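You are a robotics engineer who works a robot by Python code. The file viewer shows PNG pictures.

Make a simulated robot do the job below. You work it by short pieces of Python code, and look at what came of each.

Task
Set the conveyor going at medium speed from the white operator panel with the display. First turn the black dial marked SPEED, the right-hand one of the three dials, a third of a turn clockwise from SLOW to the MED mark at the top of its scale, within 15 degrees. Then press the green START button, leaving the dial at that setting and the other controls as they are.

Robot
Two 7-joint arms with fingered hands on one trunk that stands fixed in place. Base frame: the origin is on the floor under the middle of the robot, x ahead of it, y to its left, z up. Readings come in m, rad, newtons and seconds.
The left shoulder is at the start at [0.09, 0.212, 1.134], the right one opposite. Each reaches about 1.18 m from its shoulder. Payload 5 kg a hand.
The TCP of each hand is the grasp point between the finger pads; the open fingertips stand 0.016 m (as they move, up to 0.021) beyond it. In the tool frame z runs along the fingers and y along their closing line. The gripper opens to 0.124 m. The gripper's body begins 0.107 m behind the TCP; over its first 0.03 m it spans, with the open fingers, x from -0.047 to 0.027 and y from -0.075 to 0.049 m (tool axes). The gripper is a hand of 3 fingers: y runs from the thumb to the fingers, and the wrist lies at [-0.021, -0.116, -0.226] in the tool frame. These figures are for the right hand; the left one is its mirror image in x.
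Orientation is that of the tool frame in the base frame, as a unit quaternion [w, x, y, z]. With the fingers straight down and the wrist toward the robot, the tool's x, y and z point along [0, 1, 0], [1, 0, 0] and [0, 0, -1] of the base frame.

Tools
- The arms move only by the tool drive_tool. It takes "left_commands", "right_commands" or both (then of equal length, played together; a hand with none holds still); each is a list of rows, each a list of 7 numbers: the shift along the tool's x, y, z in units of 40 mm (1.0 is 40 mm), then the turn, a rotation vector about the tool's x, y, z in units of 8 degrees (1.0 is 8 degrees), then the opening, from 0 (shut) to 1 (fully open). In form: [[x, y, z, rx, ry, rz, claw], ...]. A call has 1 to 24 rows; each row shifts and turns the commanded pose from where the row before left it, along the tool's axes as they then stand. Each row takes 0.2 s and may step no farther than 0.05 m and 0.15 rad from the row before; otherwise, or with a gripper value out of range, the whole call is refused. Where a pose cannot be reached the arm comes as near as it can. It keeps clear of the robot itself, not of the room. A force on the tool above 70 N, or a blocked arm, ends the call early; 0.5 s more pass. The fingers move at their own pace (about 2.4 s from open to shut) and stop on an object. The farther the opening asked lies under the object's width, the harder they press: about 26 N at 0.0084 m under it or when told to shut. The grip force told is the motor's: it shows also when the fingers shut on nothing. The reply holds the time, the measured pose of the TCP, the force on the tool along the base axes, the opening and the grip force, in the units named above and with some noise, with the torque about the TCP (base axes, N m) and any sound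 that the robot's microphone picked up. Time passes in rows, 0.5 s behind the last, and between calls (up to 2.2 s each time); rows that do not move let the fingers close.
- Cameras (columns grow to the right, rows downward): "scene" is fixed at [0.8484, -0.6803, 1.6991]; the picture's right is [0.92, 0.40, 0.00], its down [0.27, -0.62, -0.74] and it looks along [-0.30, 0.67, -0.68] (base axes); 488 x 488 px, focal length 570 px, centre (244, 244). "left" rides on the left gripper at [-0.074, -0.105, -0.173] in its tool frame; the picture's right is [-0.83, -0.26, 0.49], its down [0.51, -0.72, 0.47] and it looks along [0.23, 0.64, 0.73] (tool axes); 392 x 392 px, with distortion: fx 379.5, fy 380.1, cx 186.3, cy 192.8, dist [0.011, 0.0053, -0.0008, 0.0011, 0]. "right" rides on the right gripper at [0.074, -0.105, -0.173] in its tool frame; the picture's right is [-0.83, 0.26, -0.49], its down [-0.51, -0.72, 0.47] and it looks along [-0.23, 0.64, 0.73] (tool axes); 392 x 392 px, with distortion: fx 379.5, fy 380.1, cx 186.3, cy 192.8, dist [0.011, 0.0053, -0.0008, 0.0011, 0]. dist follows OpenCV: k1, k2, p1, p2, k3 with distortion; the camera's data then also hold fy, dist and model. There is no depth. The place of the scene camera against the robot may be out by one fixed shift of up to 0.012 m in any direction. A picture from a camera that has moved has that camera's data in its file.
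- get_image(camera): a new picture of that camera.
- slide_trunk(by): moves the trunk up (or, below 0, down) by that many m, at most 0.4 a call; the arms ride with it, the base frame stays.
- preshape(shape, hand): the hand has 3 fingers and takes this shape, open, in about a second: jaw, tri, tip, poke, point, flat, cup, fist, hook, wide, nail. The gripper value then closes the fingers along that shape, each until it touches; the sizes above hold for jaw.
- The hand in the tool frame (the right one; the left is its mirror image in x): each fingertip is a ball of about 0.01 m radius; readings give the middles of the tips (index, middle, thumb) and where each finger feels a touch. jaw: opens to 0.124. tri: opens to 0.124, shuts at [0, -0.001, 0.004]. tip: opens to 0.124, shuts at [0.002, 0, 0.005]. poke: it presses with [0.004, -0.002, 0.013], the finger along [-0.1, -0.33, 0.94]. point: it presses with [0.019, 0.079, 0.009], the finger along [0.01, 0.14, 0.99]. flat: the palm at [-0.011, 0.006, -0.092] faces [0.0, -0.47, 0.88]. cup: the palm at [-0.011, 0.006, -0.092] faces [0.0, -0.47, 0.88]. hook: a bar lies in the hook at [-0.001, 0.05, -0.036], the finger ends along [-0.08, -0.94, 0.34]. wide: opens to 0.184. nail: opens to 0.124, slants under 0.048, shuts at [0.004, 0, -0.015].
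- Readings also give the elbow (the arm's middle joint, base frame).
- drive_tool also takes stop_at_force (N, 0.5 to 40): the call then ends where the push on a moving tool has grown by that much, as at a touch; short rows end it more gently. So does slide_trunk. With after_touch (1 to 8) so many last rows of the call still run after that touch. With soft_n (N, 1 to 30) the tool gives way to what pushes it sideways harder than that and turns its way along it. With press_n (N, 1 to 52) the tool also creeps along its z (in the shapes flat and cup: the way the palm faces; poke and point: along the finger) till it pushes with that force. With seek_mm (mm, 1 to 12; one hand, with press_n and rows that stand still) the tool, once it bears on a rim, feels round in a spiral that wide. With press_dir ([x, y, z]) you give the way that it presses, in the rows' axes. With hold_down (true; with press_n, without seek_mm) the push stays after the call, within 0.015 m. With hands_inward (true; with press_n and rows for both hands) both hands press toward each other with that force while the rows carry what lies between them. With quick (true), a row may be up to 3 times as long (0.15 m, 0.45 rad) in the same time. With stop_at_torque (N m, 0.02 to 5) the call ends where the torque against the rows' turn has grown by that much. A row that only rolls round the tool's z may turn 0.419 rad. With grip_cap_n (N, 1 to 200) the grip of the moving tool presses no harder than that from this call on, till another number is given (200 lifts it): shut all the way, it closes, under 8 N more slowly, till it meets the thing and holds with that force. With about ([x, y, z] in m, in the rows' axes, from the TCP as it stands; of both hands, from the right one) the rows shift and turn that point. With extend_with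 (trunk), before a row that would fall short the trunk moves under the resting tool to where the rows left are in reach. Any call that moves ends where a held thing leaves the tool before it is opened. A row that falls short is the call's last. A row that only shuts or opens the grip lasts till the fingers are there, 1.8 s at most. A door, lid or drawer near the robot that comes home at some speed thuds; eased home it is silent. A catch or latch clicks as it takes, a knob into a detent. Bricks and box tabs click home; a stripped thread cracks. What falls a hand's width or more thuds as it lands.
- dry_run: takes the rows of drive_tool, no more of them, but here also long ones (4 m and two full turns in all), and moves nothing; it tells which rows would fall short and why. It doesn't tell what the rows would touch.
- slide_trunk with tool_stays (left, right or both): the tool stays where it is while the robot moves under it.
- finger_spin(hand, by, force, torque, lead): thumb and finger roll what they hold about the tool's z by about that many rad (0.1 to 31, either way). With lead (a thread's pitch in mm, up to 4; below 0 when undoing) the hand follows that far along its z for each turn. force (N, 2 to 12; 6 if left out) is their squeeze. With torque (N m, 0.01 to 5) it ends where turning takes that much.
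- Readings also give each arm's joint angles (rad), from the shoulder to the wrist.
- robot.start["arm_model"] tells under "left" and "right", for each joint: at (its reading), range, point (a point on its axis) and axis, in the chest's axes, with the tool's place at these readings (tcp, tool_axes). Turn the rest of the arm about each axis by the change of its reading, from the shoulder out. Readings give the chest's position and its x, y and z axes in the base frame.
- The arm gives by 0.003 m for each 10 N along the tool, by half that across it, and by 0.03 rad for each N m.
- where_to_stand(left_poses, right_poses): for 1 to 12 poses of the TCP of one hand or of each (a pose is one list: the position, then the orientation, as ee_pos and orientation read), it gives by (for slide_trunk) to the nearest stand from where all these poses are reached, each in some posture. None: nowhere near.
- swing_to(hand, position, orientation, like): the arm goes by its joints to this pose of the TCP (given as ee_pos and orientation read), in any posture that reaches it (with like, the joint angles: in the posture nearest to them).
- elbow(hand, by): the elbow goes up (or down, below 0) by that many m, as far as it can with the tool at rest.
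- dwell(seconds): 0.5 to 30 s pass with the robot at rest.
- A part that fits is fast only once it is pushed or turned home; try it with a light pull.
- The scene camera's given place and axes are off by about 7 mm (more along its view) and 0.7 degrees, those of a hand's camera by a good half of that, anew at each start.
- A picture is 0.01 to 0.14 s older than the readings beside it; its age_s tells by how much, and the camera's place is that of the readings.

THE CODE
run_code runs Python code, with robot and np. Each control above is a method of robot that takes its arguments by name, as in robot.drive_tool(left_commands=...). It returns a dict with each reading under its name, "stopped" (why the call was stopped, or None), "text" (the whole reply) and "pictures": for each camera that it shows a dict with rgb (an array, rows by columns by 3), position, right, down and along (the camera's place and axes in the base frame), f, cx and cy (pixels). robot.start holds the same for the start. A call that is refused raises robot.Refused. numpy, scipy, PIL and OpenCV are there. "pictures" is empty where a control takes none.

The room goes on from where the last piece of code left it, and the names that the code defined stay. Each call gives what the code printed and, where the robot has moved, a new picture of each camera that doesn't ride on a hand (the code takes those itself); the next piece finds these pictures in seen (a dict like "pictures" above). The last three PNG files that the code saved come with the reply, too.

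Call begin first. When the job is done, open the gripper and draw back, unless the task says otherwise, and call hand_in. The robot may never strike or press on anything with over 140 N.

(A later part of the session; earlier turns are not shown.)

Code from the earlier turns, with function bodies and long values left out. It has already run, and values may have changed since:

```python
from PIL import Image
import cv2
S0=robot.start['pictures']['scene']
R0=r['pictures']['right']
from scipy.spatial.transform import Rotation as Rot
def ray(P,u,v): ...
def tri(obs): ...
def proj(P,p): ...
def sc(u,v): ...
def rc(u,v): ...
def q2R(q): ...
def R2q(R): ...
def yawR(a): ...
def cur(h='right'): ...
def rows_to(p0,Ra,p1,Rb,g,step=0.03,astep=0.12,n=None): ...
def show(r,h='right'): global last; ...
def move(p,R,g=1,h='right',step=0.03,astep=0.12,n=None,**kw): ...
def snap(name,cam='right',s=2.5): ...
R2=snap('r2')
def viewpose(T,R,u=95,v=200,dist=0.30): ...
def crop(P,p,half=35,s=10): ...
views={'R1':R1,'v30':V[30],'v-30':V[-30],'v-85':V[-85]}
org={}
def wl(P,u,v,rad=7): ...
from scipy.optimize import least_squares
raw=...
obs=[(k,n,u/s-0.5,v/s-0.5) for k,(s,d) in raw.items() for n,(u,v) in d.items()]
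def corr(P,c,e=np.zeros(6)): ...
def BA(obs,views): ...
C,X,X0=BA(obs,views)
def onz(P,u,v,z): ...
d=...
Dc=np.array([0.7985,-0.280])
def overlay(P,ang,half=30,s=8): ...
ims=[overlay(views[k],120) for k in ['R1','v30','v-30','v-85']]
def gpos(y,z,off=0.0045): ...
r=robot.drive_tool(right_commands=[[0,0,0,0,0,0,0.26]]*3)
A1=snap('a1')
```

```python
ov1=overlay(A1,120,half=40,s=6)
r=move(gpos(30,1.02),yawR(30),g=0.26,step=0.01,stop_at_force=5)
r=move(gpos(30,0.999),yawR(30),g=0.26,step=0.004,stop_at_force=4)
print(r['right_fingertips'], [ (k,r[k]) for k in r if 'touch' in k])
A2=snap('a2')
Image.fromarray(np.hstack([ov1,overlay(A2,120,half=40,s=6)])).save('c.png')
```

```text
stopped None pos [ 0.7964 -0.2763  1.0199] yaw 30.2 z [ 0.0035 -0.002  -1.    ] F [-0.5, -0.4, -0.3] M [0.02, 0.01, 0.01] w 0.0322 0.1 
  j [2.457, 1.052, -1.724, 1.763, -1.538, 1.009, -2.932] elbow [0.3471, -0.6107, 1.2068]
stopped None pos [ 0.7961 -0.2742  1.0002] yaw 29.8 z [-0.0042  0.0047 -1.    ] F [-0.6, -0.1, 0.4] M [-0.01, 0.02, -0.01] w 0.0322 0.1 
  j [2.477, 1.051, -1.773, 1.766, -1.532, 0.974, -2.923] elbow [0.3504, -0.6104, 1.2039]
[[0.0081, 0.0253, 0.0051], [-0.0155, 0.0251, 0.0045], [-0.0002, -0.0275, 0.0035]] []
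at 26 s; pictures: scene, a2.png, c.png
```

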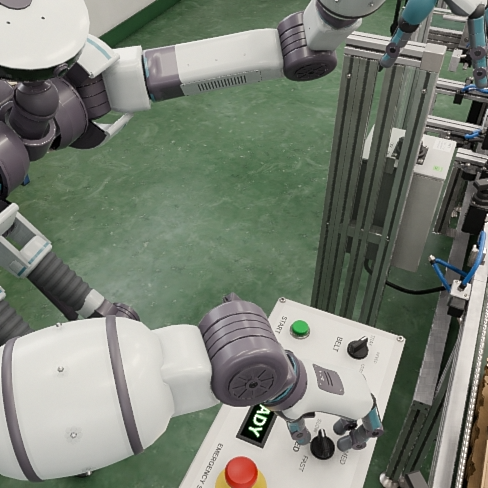

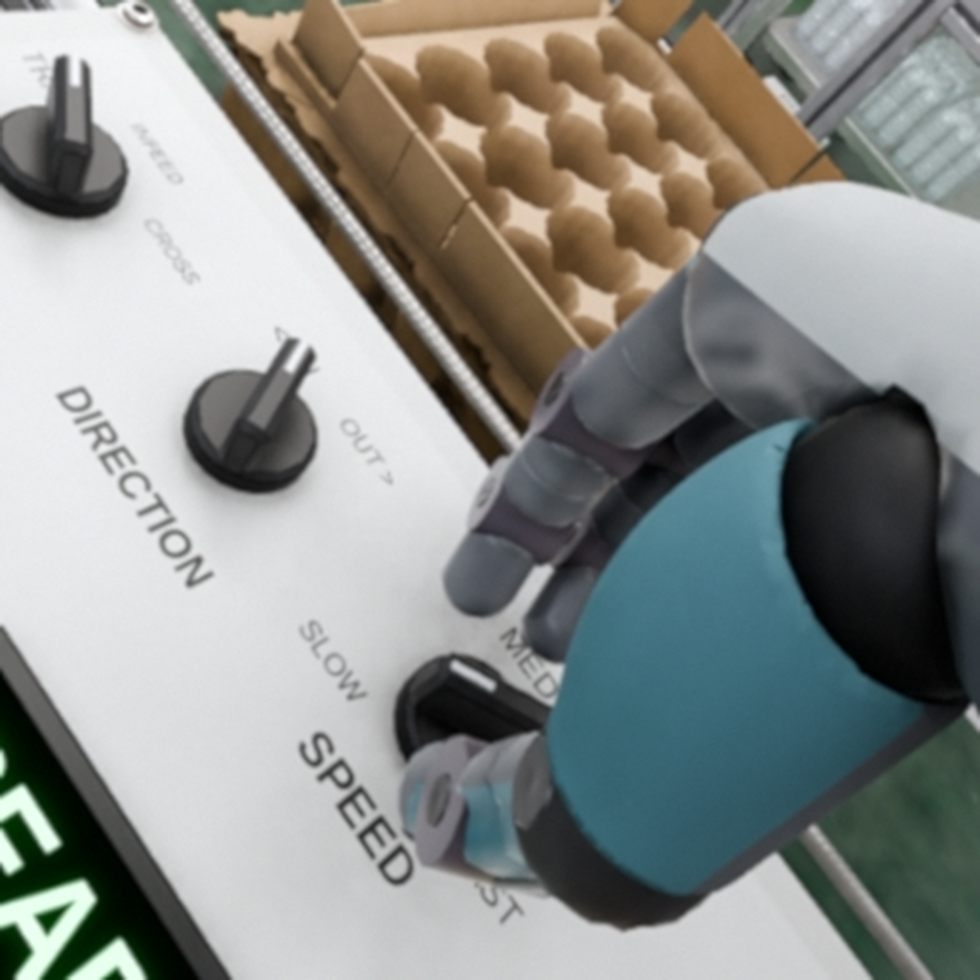

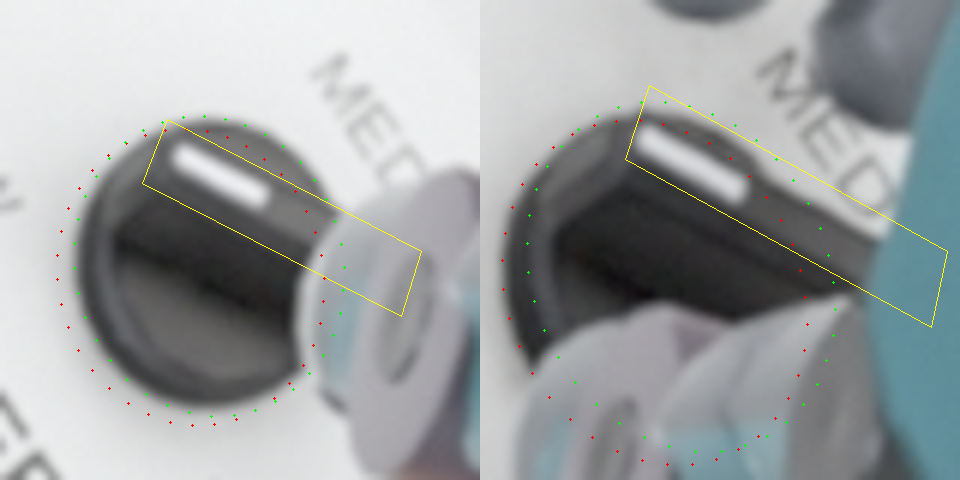

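```python
r=move(gpos(30,0.998),yawR(30),g=0.26,step=0.002,stop_at_force=4)
r=robot.drive_tool(right_commands=[[0,0,0,0,0,0,0.0]]*4,grip_cap_n=14);show(r)
print(r['text'])
A3=snap('a3')
```

```text
stopped None pos [ 0.7979 -0.2754  0.9979] yaw 30.0 z [ 0.0007 -0.0027 -1.    ] F [0.0, -0.4, 0.2] M [0.0, -0.02, 0.01] w 0.0322 0.0 
  j [2.475, 1.056, -1.775, 1.772, -1.541, 0.972, -2.923] elbow [0.3432, -0.609, 1.2016]
stopped None pos [ 0.7964 -0.2764  0.9968] yaw 30.0 z [ 0.  0. -1.] F [2.7, 1.2, 0.4] M [-0.02, -0.1, 0.0] w 0.0068 14.0 
  j [2.475, 1.054, -1.775, 1.77, -1.543, 0.972, -2.923] elbow [0.349, -0.6098, 1.2006]
clock: 29.4
left_ee_pos: [0.7905, 0.1885, 1.3183]
left_orientation: [-0.001, 0.707, 0.707, 0.0]
left_contact_force: [-0.4, 0.0, 0.8]
left_mean force: [0.07, 0.02, 0.02]
left_moment: [-0.01, 0.01, -0.06]
left_gripper_width: 0.1237
left_gripper_force: 0.1
left_shape: jaw
left_fingertips: [[-0.0091, 0.0704, 0.0045], [0.0159, 0.0708, 0.0053], [0.0004, -0.0723, 0.0025]]
left_joint angles: [2.279, 0.541, -0.75, 1.522, 1.042, -2.016, 0.667]
left_elbow: [0.5083, 0.4376, 1.2021]
right_ee_pos: [0.7964, -0.2764, 0.9968]
right_orientation: [0.0, 0.5, 0.866, 0.0]
right_contact_force: [2.7, 1.2, 0.4]
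right_mean force: [1.24, 0.42, 0.01]
right_moment: [-0.02, -0.1, 0.0]
right_gripper_width: 0.0068
right_gripper_force: 14.0
right_shape: jaw
right_fingertips: [[0.0082, 0.012, 0.0046], [-0.0159, 0.0119, 0.0051], [-0.0007, -0.0119, 0.0036]]
right_touch: [[0.0089, 0.0049, 0.0055], [-0.0165, 0.0044, 0.0046], [0.0004, -0.0032, 0.0026]]
right_joint angles: [2.475, 1.054, -1.775, 1.77, -1.543, 0.972, -2.923]
right_elbow: [0.349, -0.6098, 1.2006]
right joints allow a turn about the tool's z of: [5.76, 0.0]
trunk travel left (down, up): [-0.318, 0.245]
chest position: [0.0745, 0.0004, 1.139]
chest axes: [[0.8278, 0.0, -0.5611], [0.0, 1.0, -0.0001], [0.5611, 0.0001, 0.8278]]
at 29 s; pictures: scene, a3.png
```

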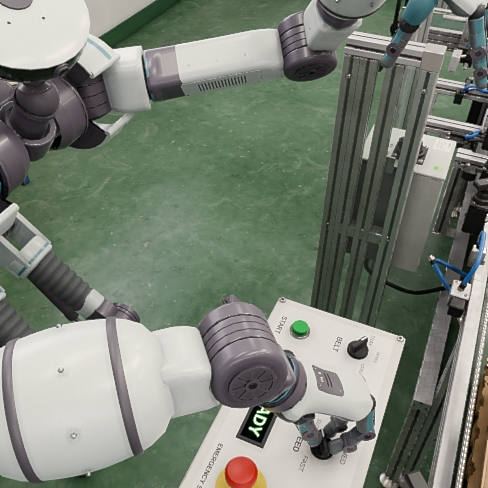

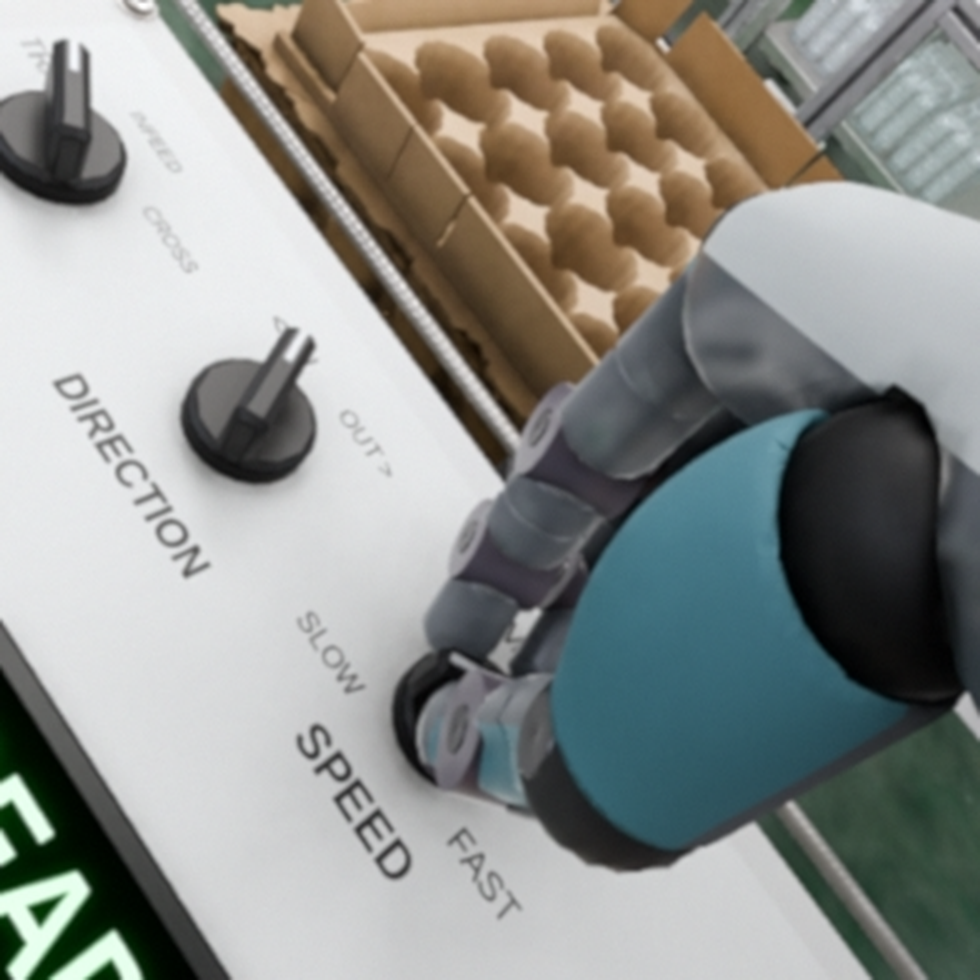

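```python
def turn(deg,per=4.0):
    n=int(np.ceil(abs(deg)/per))
    rows=[[0,0,0,0,0,deg/n/8,0.0]]*n
    r=robot.drive_tool(right_commands=rows,about=[-0.0042,0.0003,0],stop_at_torque=0.6);show(r)
    print({k:r[k] for k in r if 'touch' in k or 'sound' in k or 'hear' in k or k=='right_fingertips'})
    print([l for l in r['text'].split('\n') if not l.startswith(('left_','right_','chest','trunk'))])
    return r
r=turn(40)
A4=snap('a4')
```

```text
stopped None pos [ 0.8005 -0.2758  0.998 ] yaw -9.7 z [ 0.0087  0.0021 -1.    ] F [3.7, 3.4, 0.2] M [-0.02, -0.05, 0.06] w 0.0065 14.0 
  j [2.506, 0.99, -1.82, 1.883, -1.965, 1.239, -1.998] elbow [0.3662, -0.59, 1.2257]
{'right_fingertips': [[0.0091, 0.0111, 0.0053], [-0.0161, 0.0135, 0.0057], [-0.0007, -0.0119, 0.0036]], 'right_touch': [[0.0081, 0.0046, 0.0045], [-0.0154, 0.0063, 0.0048], [0.0013, -0.0043, 0.003]]}
['clock: 31.8', "right joints allow a turn about the tool's z of: [5.061, -0.698]"]
at 32 s; pictures: scene, a4.png
```

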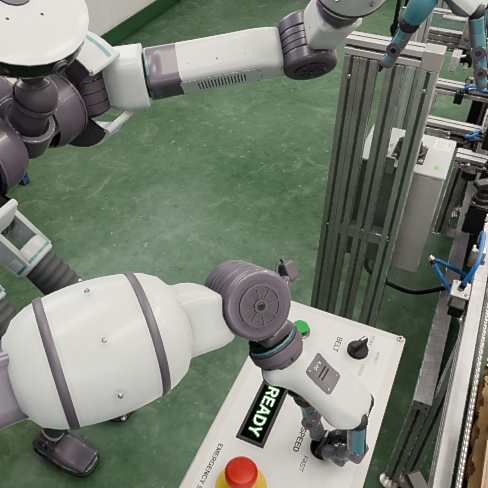

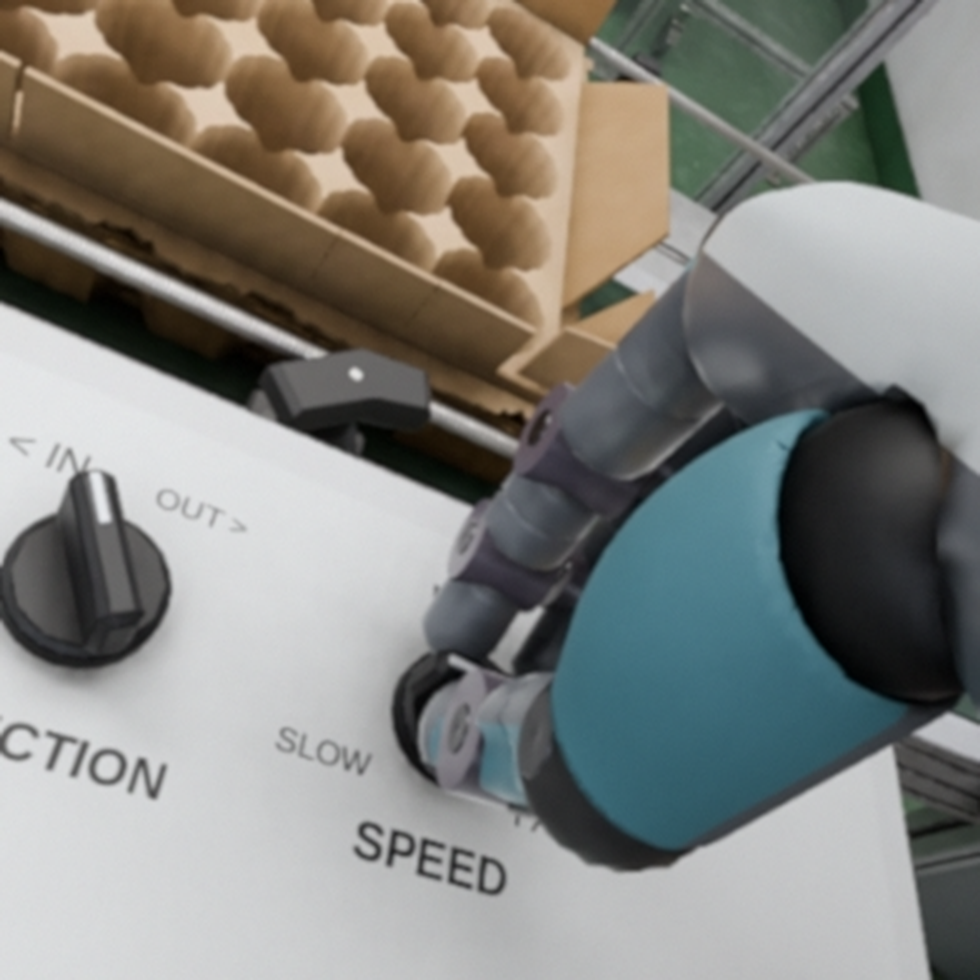

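```python
r=turn(40)
A5=snap('a5')
```

```text
stopped None pos [ 0.8028 -0.2769  0.9964] yaw -49.7 z [ 0.0101  0.0016 -0.9999] F [5.5, 0.9, 0.7] M [-0.01, -0.04, 0.04] w 0.0065 14.2 
  j [2.51, 0.827, -1.84, 1.812, -1.979, 1.658, -1.335] elbow [0.4228, -0.5407, 1.2449]
{'right_fingertips': [[0.0091, 0.0111, 0.0053], [-0.0161, 0.0135, 0.0057], [0.0017, -0.012, 0.0033]], 'right_touch': [[0.0096, 0.004, 0.0045], [-0.015, 0.0057, 0.0052], [0.001, -0.0039, 0.0037]]}
['clock: 34.1', "right joints allow a turn about the tool's z of: [4.538, -1.396]"]
at 34 s; pictures: scene, a5.png
```

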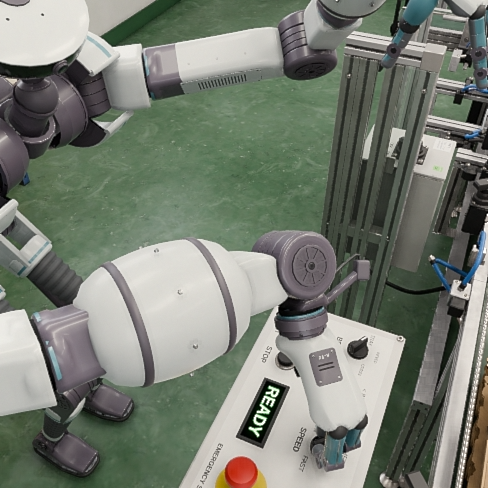

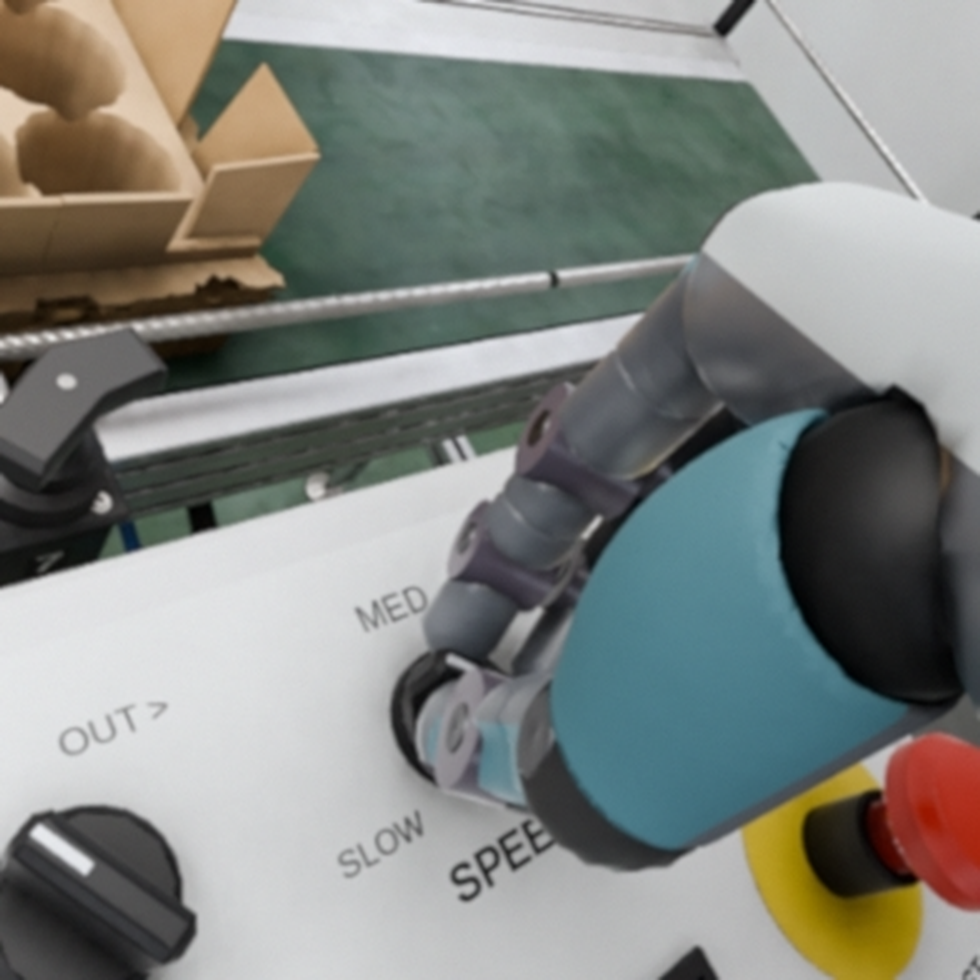

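```python
r=turn(43)
A6=snap('a6')
```

```text
stopped None pos [ 0.8036 -0.281   0.9973] yaw -92.9 z [ 0.0059 -0.0041 -1.    ] F [2.1, -2.0, 1.6] M [-0.02, 0.01, 0.03] w 0.0056 14.0 
  j [2.599, 0.618, -2.032, 1.564, -1.634, 1.887, -0.719] elbow [0.468, -0.4637, 1.2897]
{'right_fingertips': [[0.0091, 0.0111, 0.0053], [-0.0148, 0.0118, 0.0051], [0.0018, -0.0127, 0.0032]], 'right_touch': [[0.0092, 0.0035, 0.0043], [-0.0164, 0.0053, 0.0042], [0.0007, -0.005, 0.0026]]}
['clock: 36.7', "right joints allow a turn about the tool's z of: [3.84, -2.094]"]
at 37 s; pictures: scene, a6.png
```

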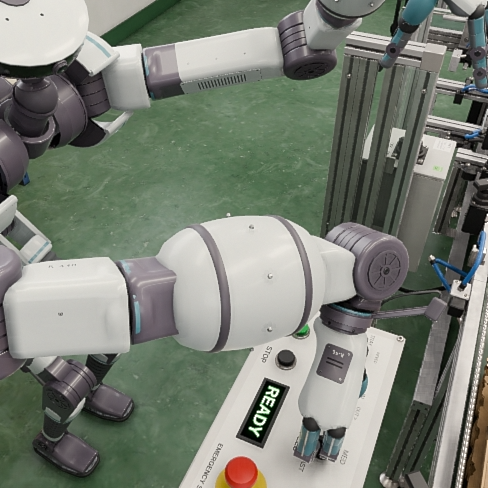

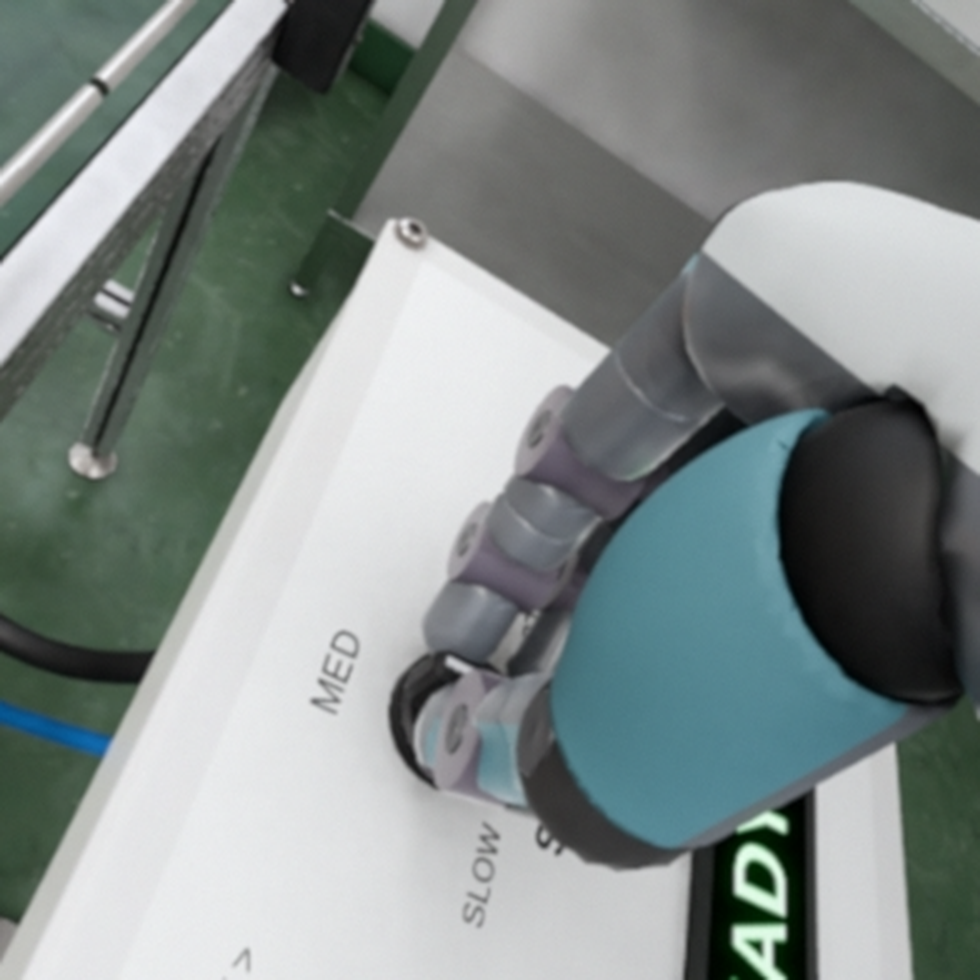

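```python
r=robot.drive_tool(right_commands=[[0,0,0,0,0,0,0.26]]*5);show(r)
p,R=cur()
r=move(p+[0,0,0.06],R,g=0.26,step=0.01,stop_at_force=5)
B1=snap('b1')
p=viewpose(np.array([*Dc,0.985]),yawR(-30),dist=0.32);print(p)
r=move(p,yawR(-30),g=0.26)
robot.dwell(seconds=0.5)
B2=snap('b2')
Image.fromarray(np.hstack([overlay(B1,0,half=40,s=6),overlay(B2,0,half=40,s=6)])).save('c.png')
```

```text
stopped None pos [ 0.8032 -0.2806  0.9972] yaw -92.7 z [ 0.0039 -0.0021 -1.    ] F [0.0, 0.7, 0.0] M [0.01, 0.0, 0.0] w 0.0336 0.0 
  j [2.599, 0.618, -2.032, 1.566, -1.632, 1.885, -0.719] elbow [0.468, -0.4637, 1.2897]
stopped None pos [ 0.8025 -0.2806  1.057 ] yaw -92.7 z [ 0.0039 -0.0021 -1.    ] F [-0.7, 1.0, -0.2] M [0.03, 0.03, 0.04] w 0.0336 0.1 
  j [2.66, 0.611, -2.009, 1.534, -1.602, 1.943, -0.773] elbow [0.4615, -0.4609, 1.3161]
[ 0.7065 -0.2978  1.0791]
stopped None pos [ 0.7063 -0.299   1.0801] yaw -29.9 z [-0.0027  0.0007 -1.    ] F [0.0, 0.0, 0.3] M [0.04, 0.01, -0.02] w 0.034 0.0 
  j [2.662, 1.051, -1.768, 2.058, -1.888, 1.618, -1.669] elbow [0.3283, -0.607, 1.2508]
at 45 s; pictures: scene, b1.png, b2.png, c.png
```

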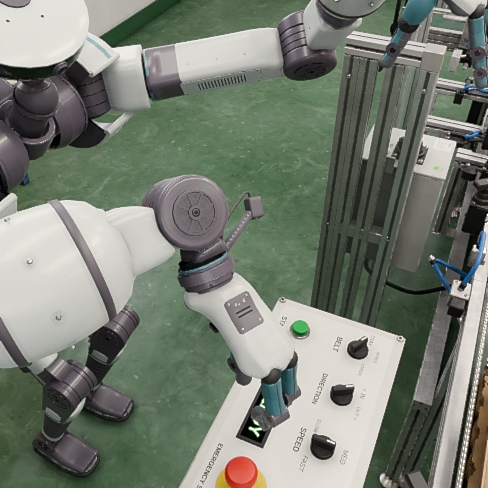

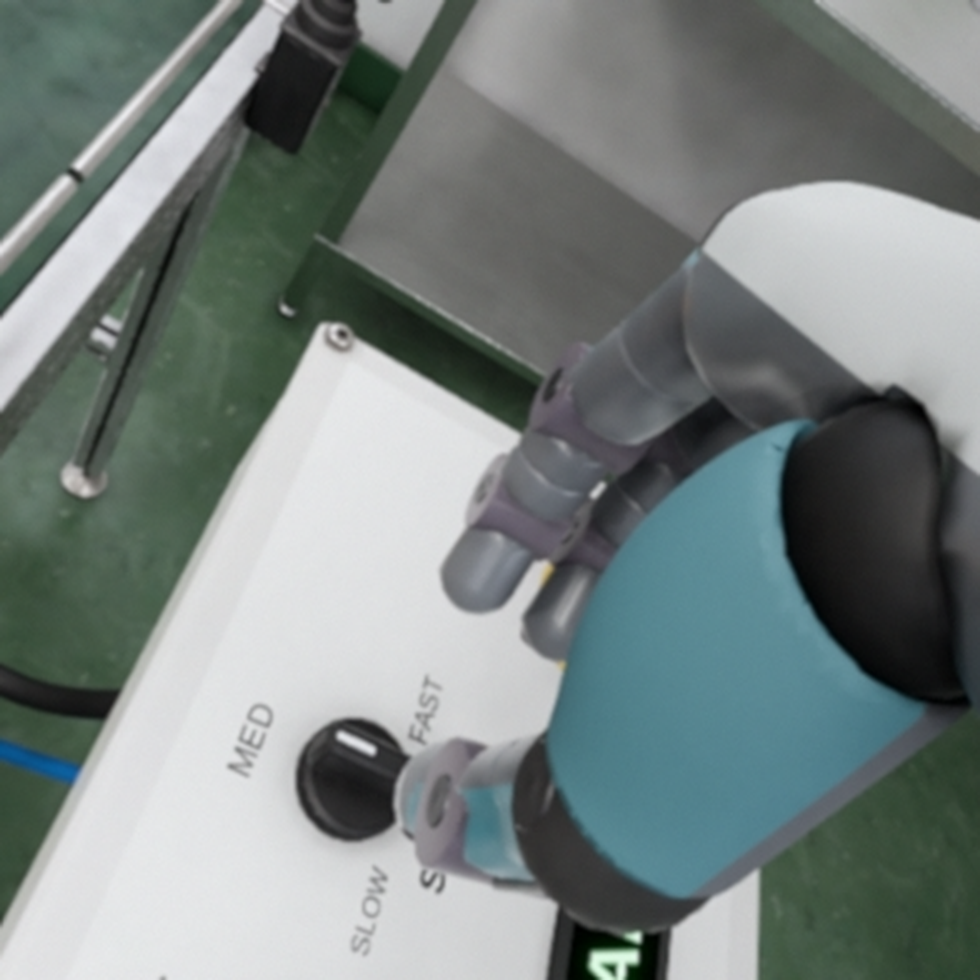

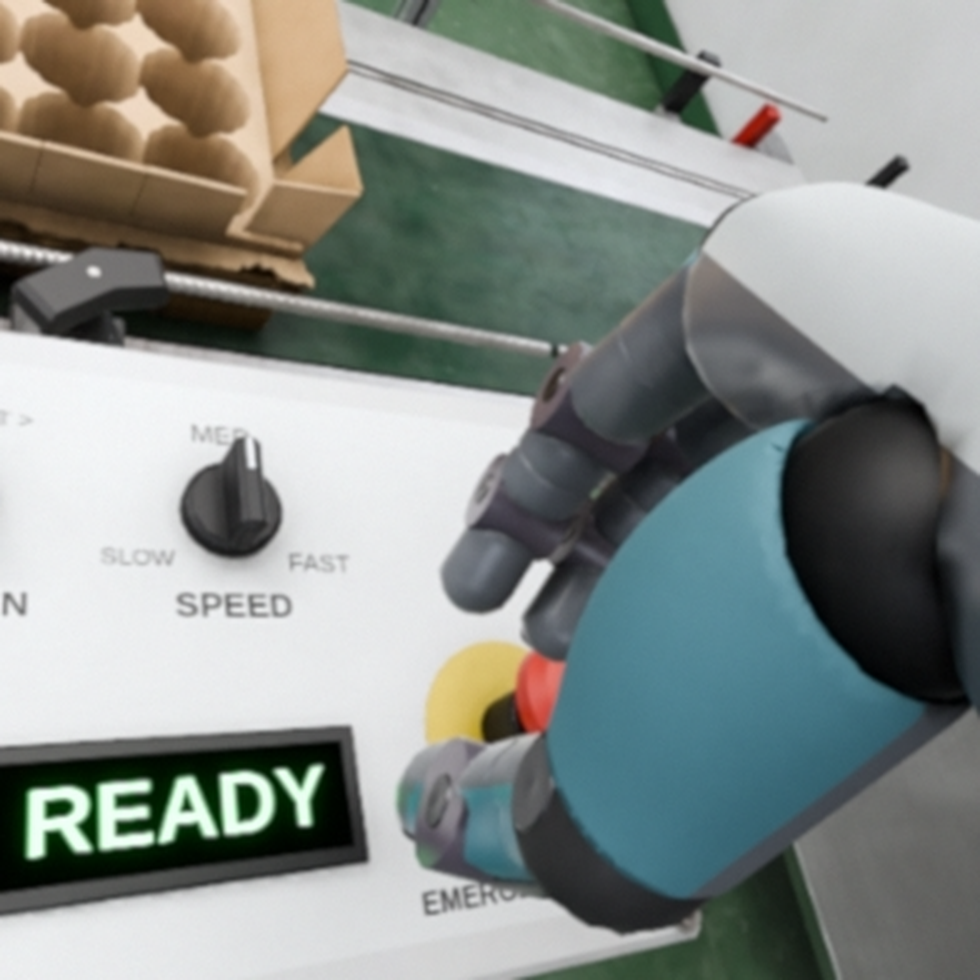

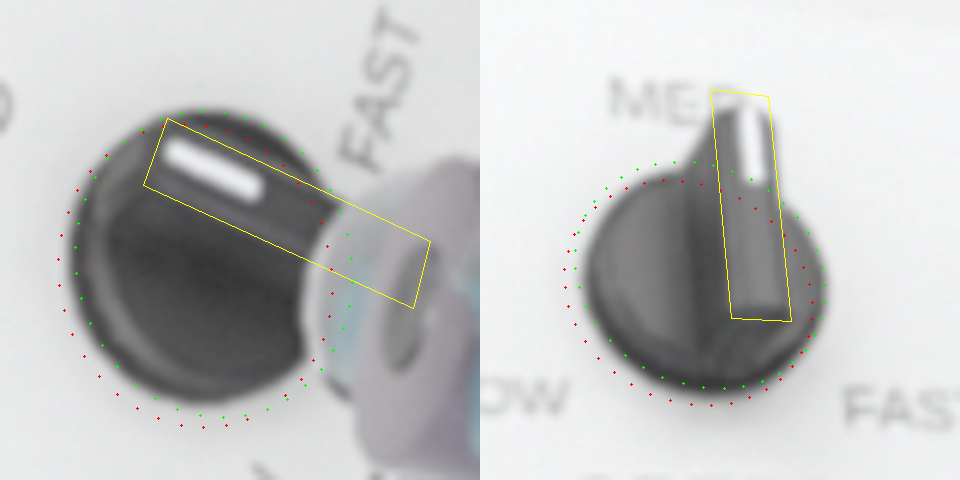

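```python
Q=corr(B1,C);_,o=crop(Q,[*Dc,0.988],40,6)
a=onz(Q,o[0]+166/6-.5,o[1]+148/6-.5,1.0);b=onz(Q,o[0]+262/6-.5,o[1]+191/6-.5,1.0);d=a-b
print('pointer deg',np.degrees(np.arctan2(d[1],d[0])))
G0=onz(corr(R2,C),117/2.5-.5,535/2.5-.5,0.988);print(G0)
r=robot.preshape(shape='poke',hand='right');show(r);print(r['right_fingertips'],r['right_gripper_width'])
p=viewpose(G0,yawR(-30),dist=0.30);print(p)
r=move(p,yawR(-30),g=0.26);robot.dwell(seconds=0.5);print(r['right_fingertips'])
G1=snap('g1')
p=viewpose(G0,yawR(15),dist=0.30);print(p)
r=move(p,yawR(15),g=0.26);robot.dwell(seconds=0.5)
G2=snap('g2')
```

```text
pointer deg 0.6679455118157543
[ 0.7025 -0.1002  0.988 ]
stopped None pos [ 0.7061 -0.2986  1.08  ] yaw -30.1 z [-0.002   0.0035 -1.    ] F [0.4, -0.7, -0.4] M [0.02, -0.01, 0.02] w 0.0001 0.2 
  j [2.662, 1.051, -1.77, 2.058, -1.885, 1.618, -1.665] elbow [0.3305, -0.6084, 1.2503]
[[0.0031, 0.0093, 0.0063], [-0.0133, -0.0045, -0.0514], [0.0161, -0.0002, -0.0441]] 0.0001
[ 0.6196 -0.1241  1.0654]
stopped None pos [ 0.6203 -0.1215  1.0643] yaw -30.2 z [ 0.0027 -0.0007 -1.    ] F [-0.1, 0.6, 0.1] M [-0.03, -0.01, 0.01] w 0.0001 0.1 
  j [2.635, 0.761, -1.698, 2.241, -1.778, 1.768, -1.213] elbow [0.4247, -0.516, 1.2989]
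[[0.0034, 0.0017, 0.0039], [-0.0124, -0.0043, -0.0562], [0.0082, -0.0041, -0.0506]]
[ 0.6608 -0.1758  1.0654]
stopped None pos [ 0.6606 -0.1766  1.0671] yaw 15.1 z [-0.0005 -0.0072 -1.    ] F [-0.1, 0.0, 0.0] M [-0.01, -0.03, -0.01] w 0.0001 0.1 
  j [2.585, 1.047, -1.667, 2.176, -1.752, 1.269, -2.218] elbow [0.3396, -0.6063, 1.2362]
at 51 s; pictures: scene, g1.png, g2.png
```

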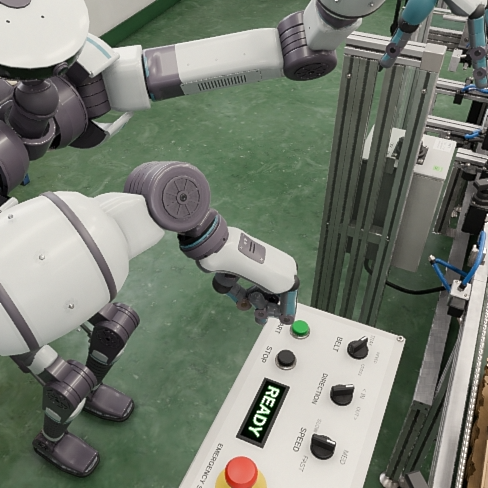

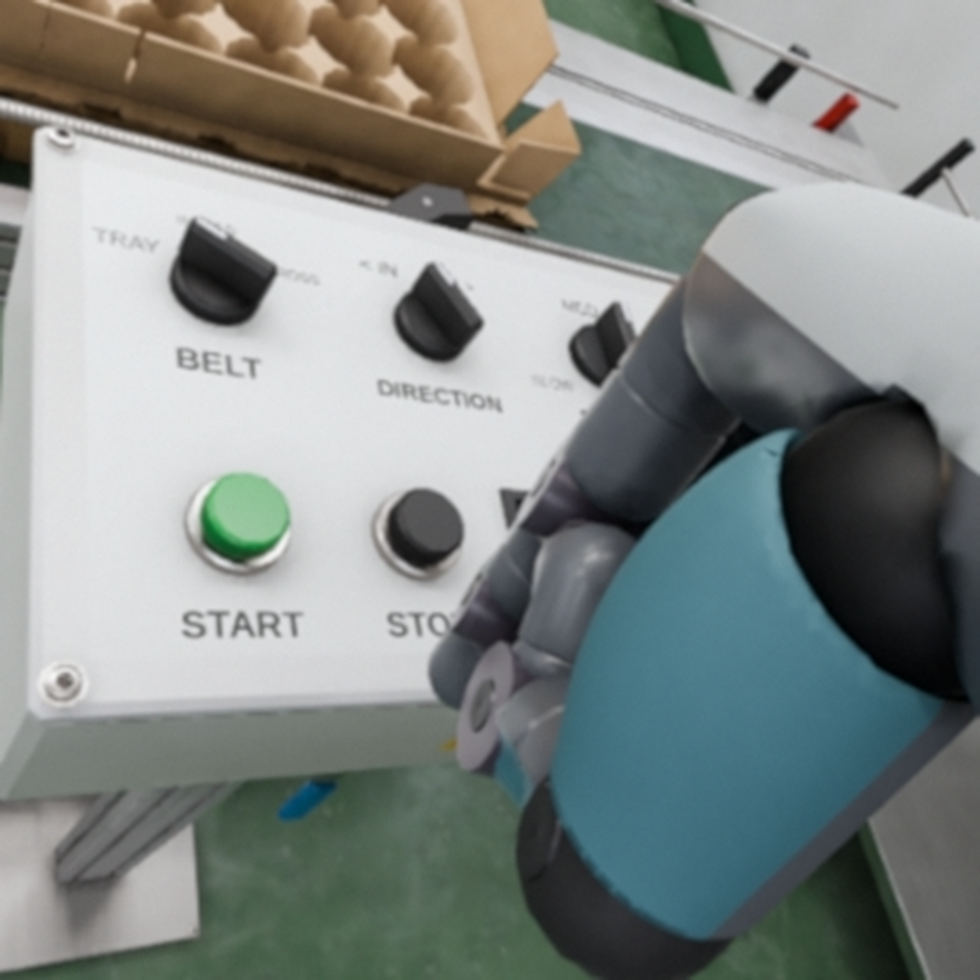

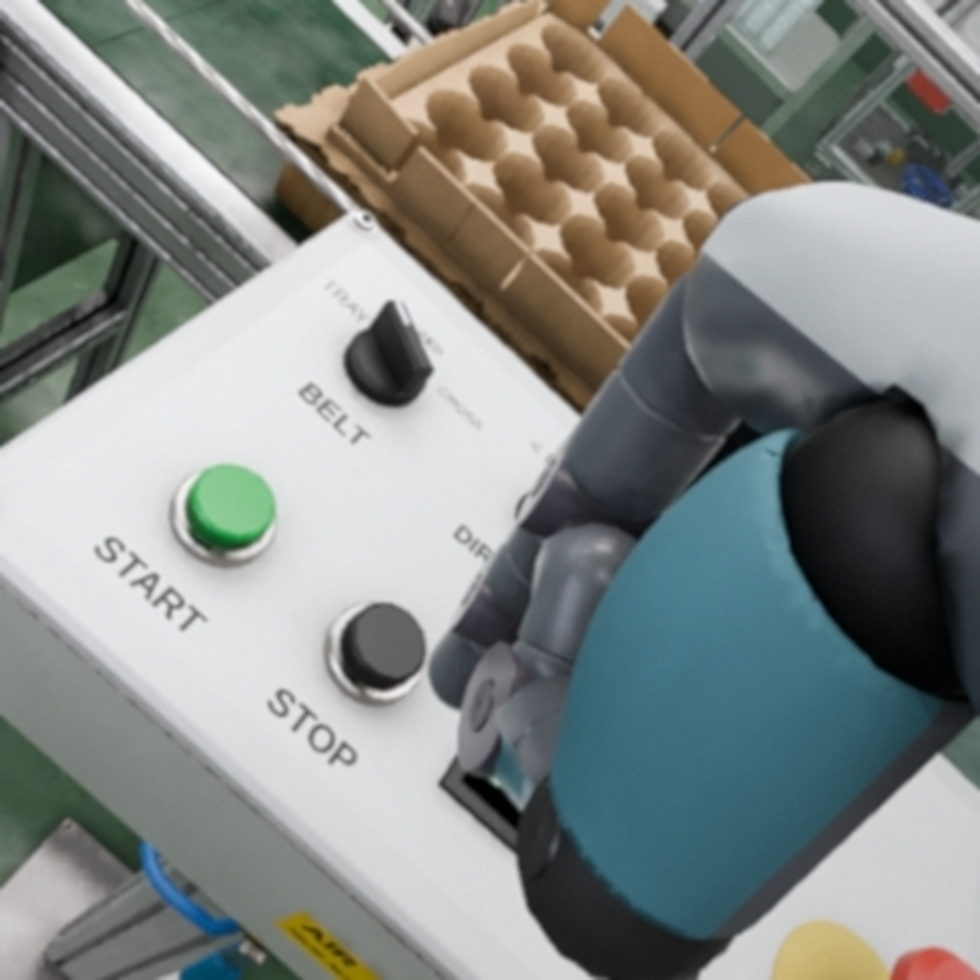

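```python
G,e=tri([(corr(R2,C),118/2.5-.5,536/2.5-.5),(corr(G1,C),247/2.5-.5,510/2.5-.5),(corr(G2,C),233/2.5-.5,501/2.5-.5)]);print(G,e)
tipo=np.array([0.0034,0.0017,0.0139])
Rp=yawR(0)
r=move(G+[0,0,0.07]-Rp.apply(tipo),Rp,g=0.26)
r=move(G+[0,0,0.02]-Rp.apply(tipo),Rp,g=0.26,step=0.01,stop_at_force=4)
print(r['right_fingertips'])
G3=snap('g3')
```

```text
[ 0.705  -0.1002  0.9824] [0.0004 0.0006 0.001 ]
stopped None pos [ 0.7039 -0.104   1.0651] yaw 0.2 z [-0.0014  0.0042 -1.    ] F [-0.3, -0.4, -1.2] M [0.0, 0.0, 0.01] w 0.0001 0.1 
  j [2.569, 0.813, -1.686, 2.079, -1.857, 1.396, -1.841] elbow [0.4195, -0.5348, 1.2663]
stopped None pos [ 0.703  -0.1038  1.0148] yaw -0.3 z [-0.0042  0.0043 -1.    ] F [-0.4, 0.9, 0.0] M [-0.03, 0.02, -0.01] w 0.0001 0.1 
  j [2.501, 0.82, -1.714, 2.114, -1.944, 1.372, -1.787] elbow [0.423, -0.5364, 1.245]
[[0.004, 0.0007, 0.0038], [-0.0124, -0.0043, -0.0562], [0.0082, -0.0041, -0.0506]]
at 55 s; pictures: scene, g3.png
```

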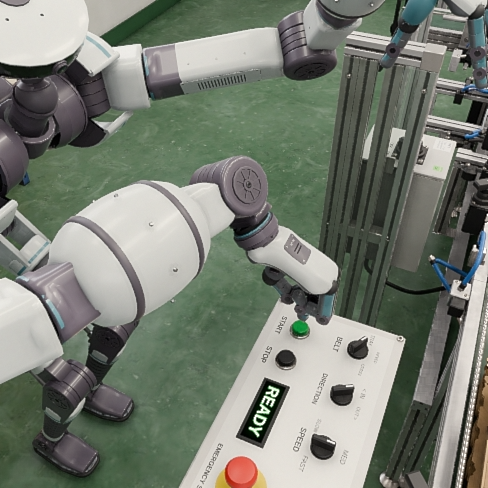

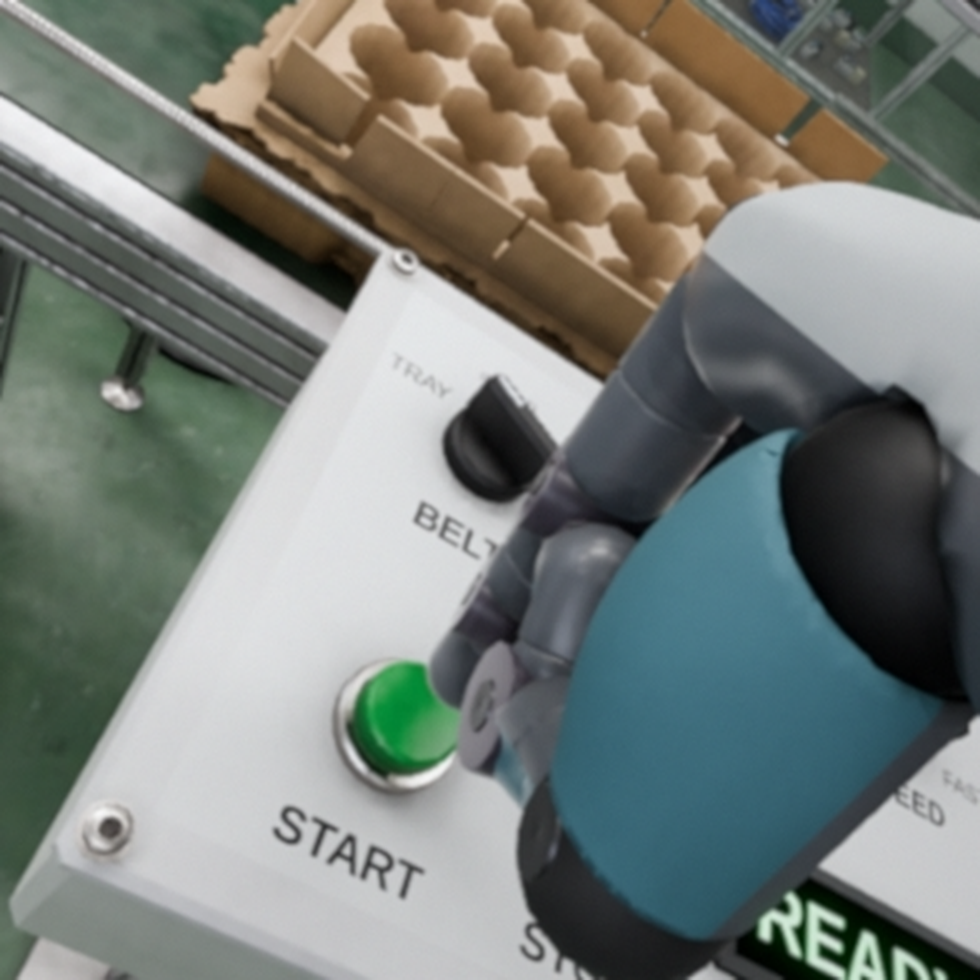

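```python
tipo=np.array([0.004,0.0007,0.0138])
r=move(G+[0,0,0.004]-Rp.apply(tipo),Rp,g=0.26,step=0.004,stop_at_force=3)
r=move(G+[0,0,-0.012]-Rp.apply(tipo),Rp,g=0.26,step=0.001,stop_at_force=10)
print([l for l in r['text'].split('\n') if not l.startswith(('left_','chest','trunk'))])
G4=snap('g4');S4=snap('s4','scene',2)
p,R=cur()
r=move(p+[0,0,0.05],R,g=0.26,step=0.01)
print([l for l in r['text'].split('\n') if not l.startswith(('left_','right_','chest','trunk'))])
G5=snap('g5')
```

```text
stopped None pos [ 0.7035 -0.1032  0.9994] yaw 0.0 z [ 0.     -0.0028 -1.    ] F [-0.7, -0.1, -0.5] M [0.01, -0.02, 0.02] w 0.0001 0.0 
  j [2.492, 0.819, -1.74, 2.119, -1.972, 1.354, -1.782] elbow [0.4264, -0.5355, 1.2416]
stopped stopped in row 12 (right hand): the force on the tool changed by as much as was asked; the commanded pose now lies on the row's line, as far along as the tool got pos [ 0.7048 -0.104   0.994 ] yaw 0.2 z [ 0.0057  0.0028 -1.    ] F [-0.5, 0.0, 2.3] M [0.02, -0.01, -0.03] w 0.0001 0.2 
  j [2.478, 0.822, -1.74, 2.124, -1.991, 1.346, -1.773] elbow [0.4285, -0.5402, 1.2349]
['clock: 58.9', 'right_ee_pos: [0.7048, -0.104, 0.994]', 'right_orientation: [0.001, 0.706, 0.708, 0.003]', 'right_contact_force: [-0.5, 0.0, 2.3]', 'right_moment: [0.02, -0.01, -0.03]', 'right_gripper_width: 0.0001', 'right_gripper_force: 0.2', 'right_shape: poke', 'right_fingertips: [[0.005, -0.0001, 0.0044], [-0.0124, -0.0043, -0.0562], [0.0073, -0.0051, -0.0497]]', 'right_touch: [[0.0073, 0.0063, 0.0135], -, -]', 'right_joint angles: [2.478, 0.822, -1.74, 2.124, -1.991, 1.346, -1.773]', 'right_elbow: [0.4285, -0.5402, 1.2349]', "right joints allow a turn about the tool's z of: [5.236, -0.873]", 'heard: click', "stopped in row 12 (right hand): the force on the tool changed by as much as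 was asked; the commanded pose now lies on the row's line, as far along as the tool got"]
stopped None pos [ 0.7033 -0.1029  1.0436] yaw 0.1 z [ 0.0057  0.0028 -1.    ] F [-0.2, 0.3, 0.4] M [0.0, 0.0, -0.01] w 0.0001 0.0 
  j [2.527, 0.819, -1.688, 2.1, -1.908, 1.393, -1.82] elbow [0.4194, -0.5356, 1.2556]
['clock: 62.0', "right joints allow a turn about the tool's z of: [5.236, -0.873]"]
at 62 s; pictures: scene, g4.png, s4.png, g5.png
```

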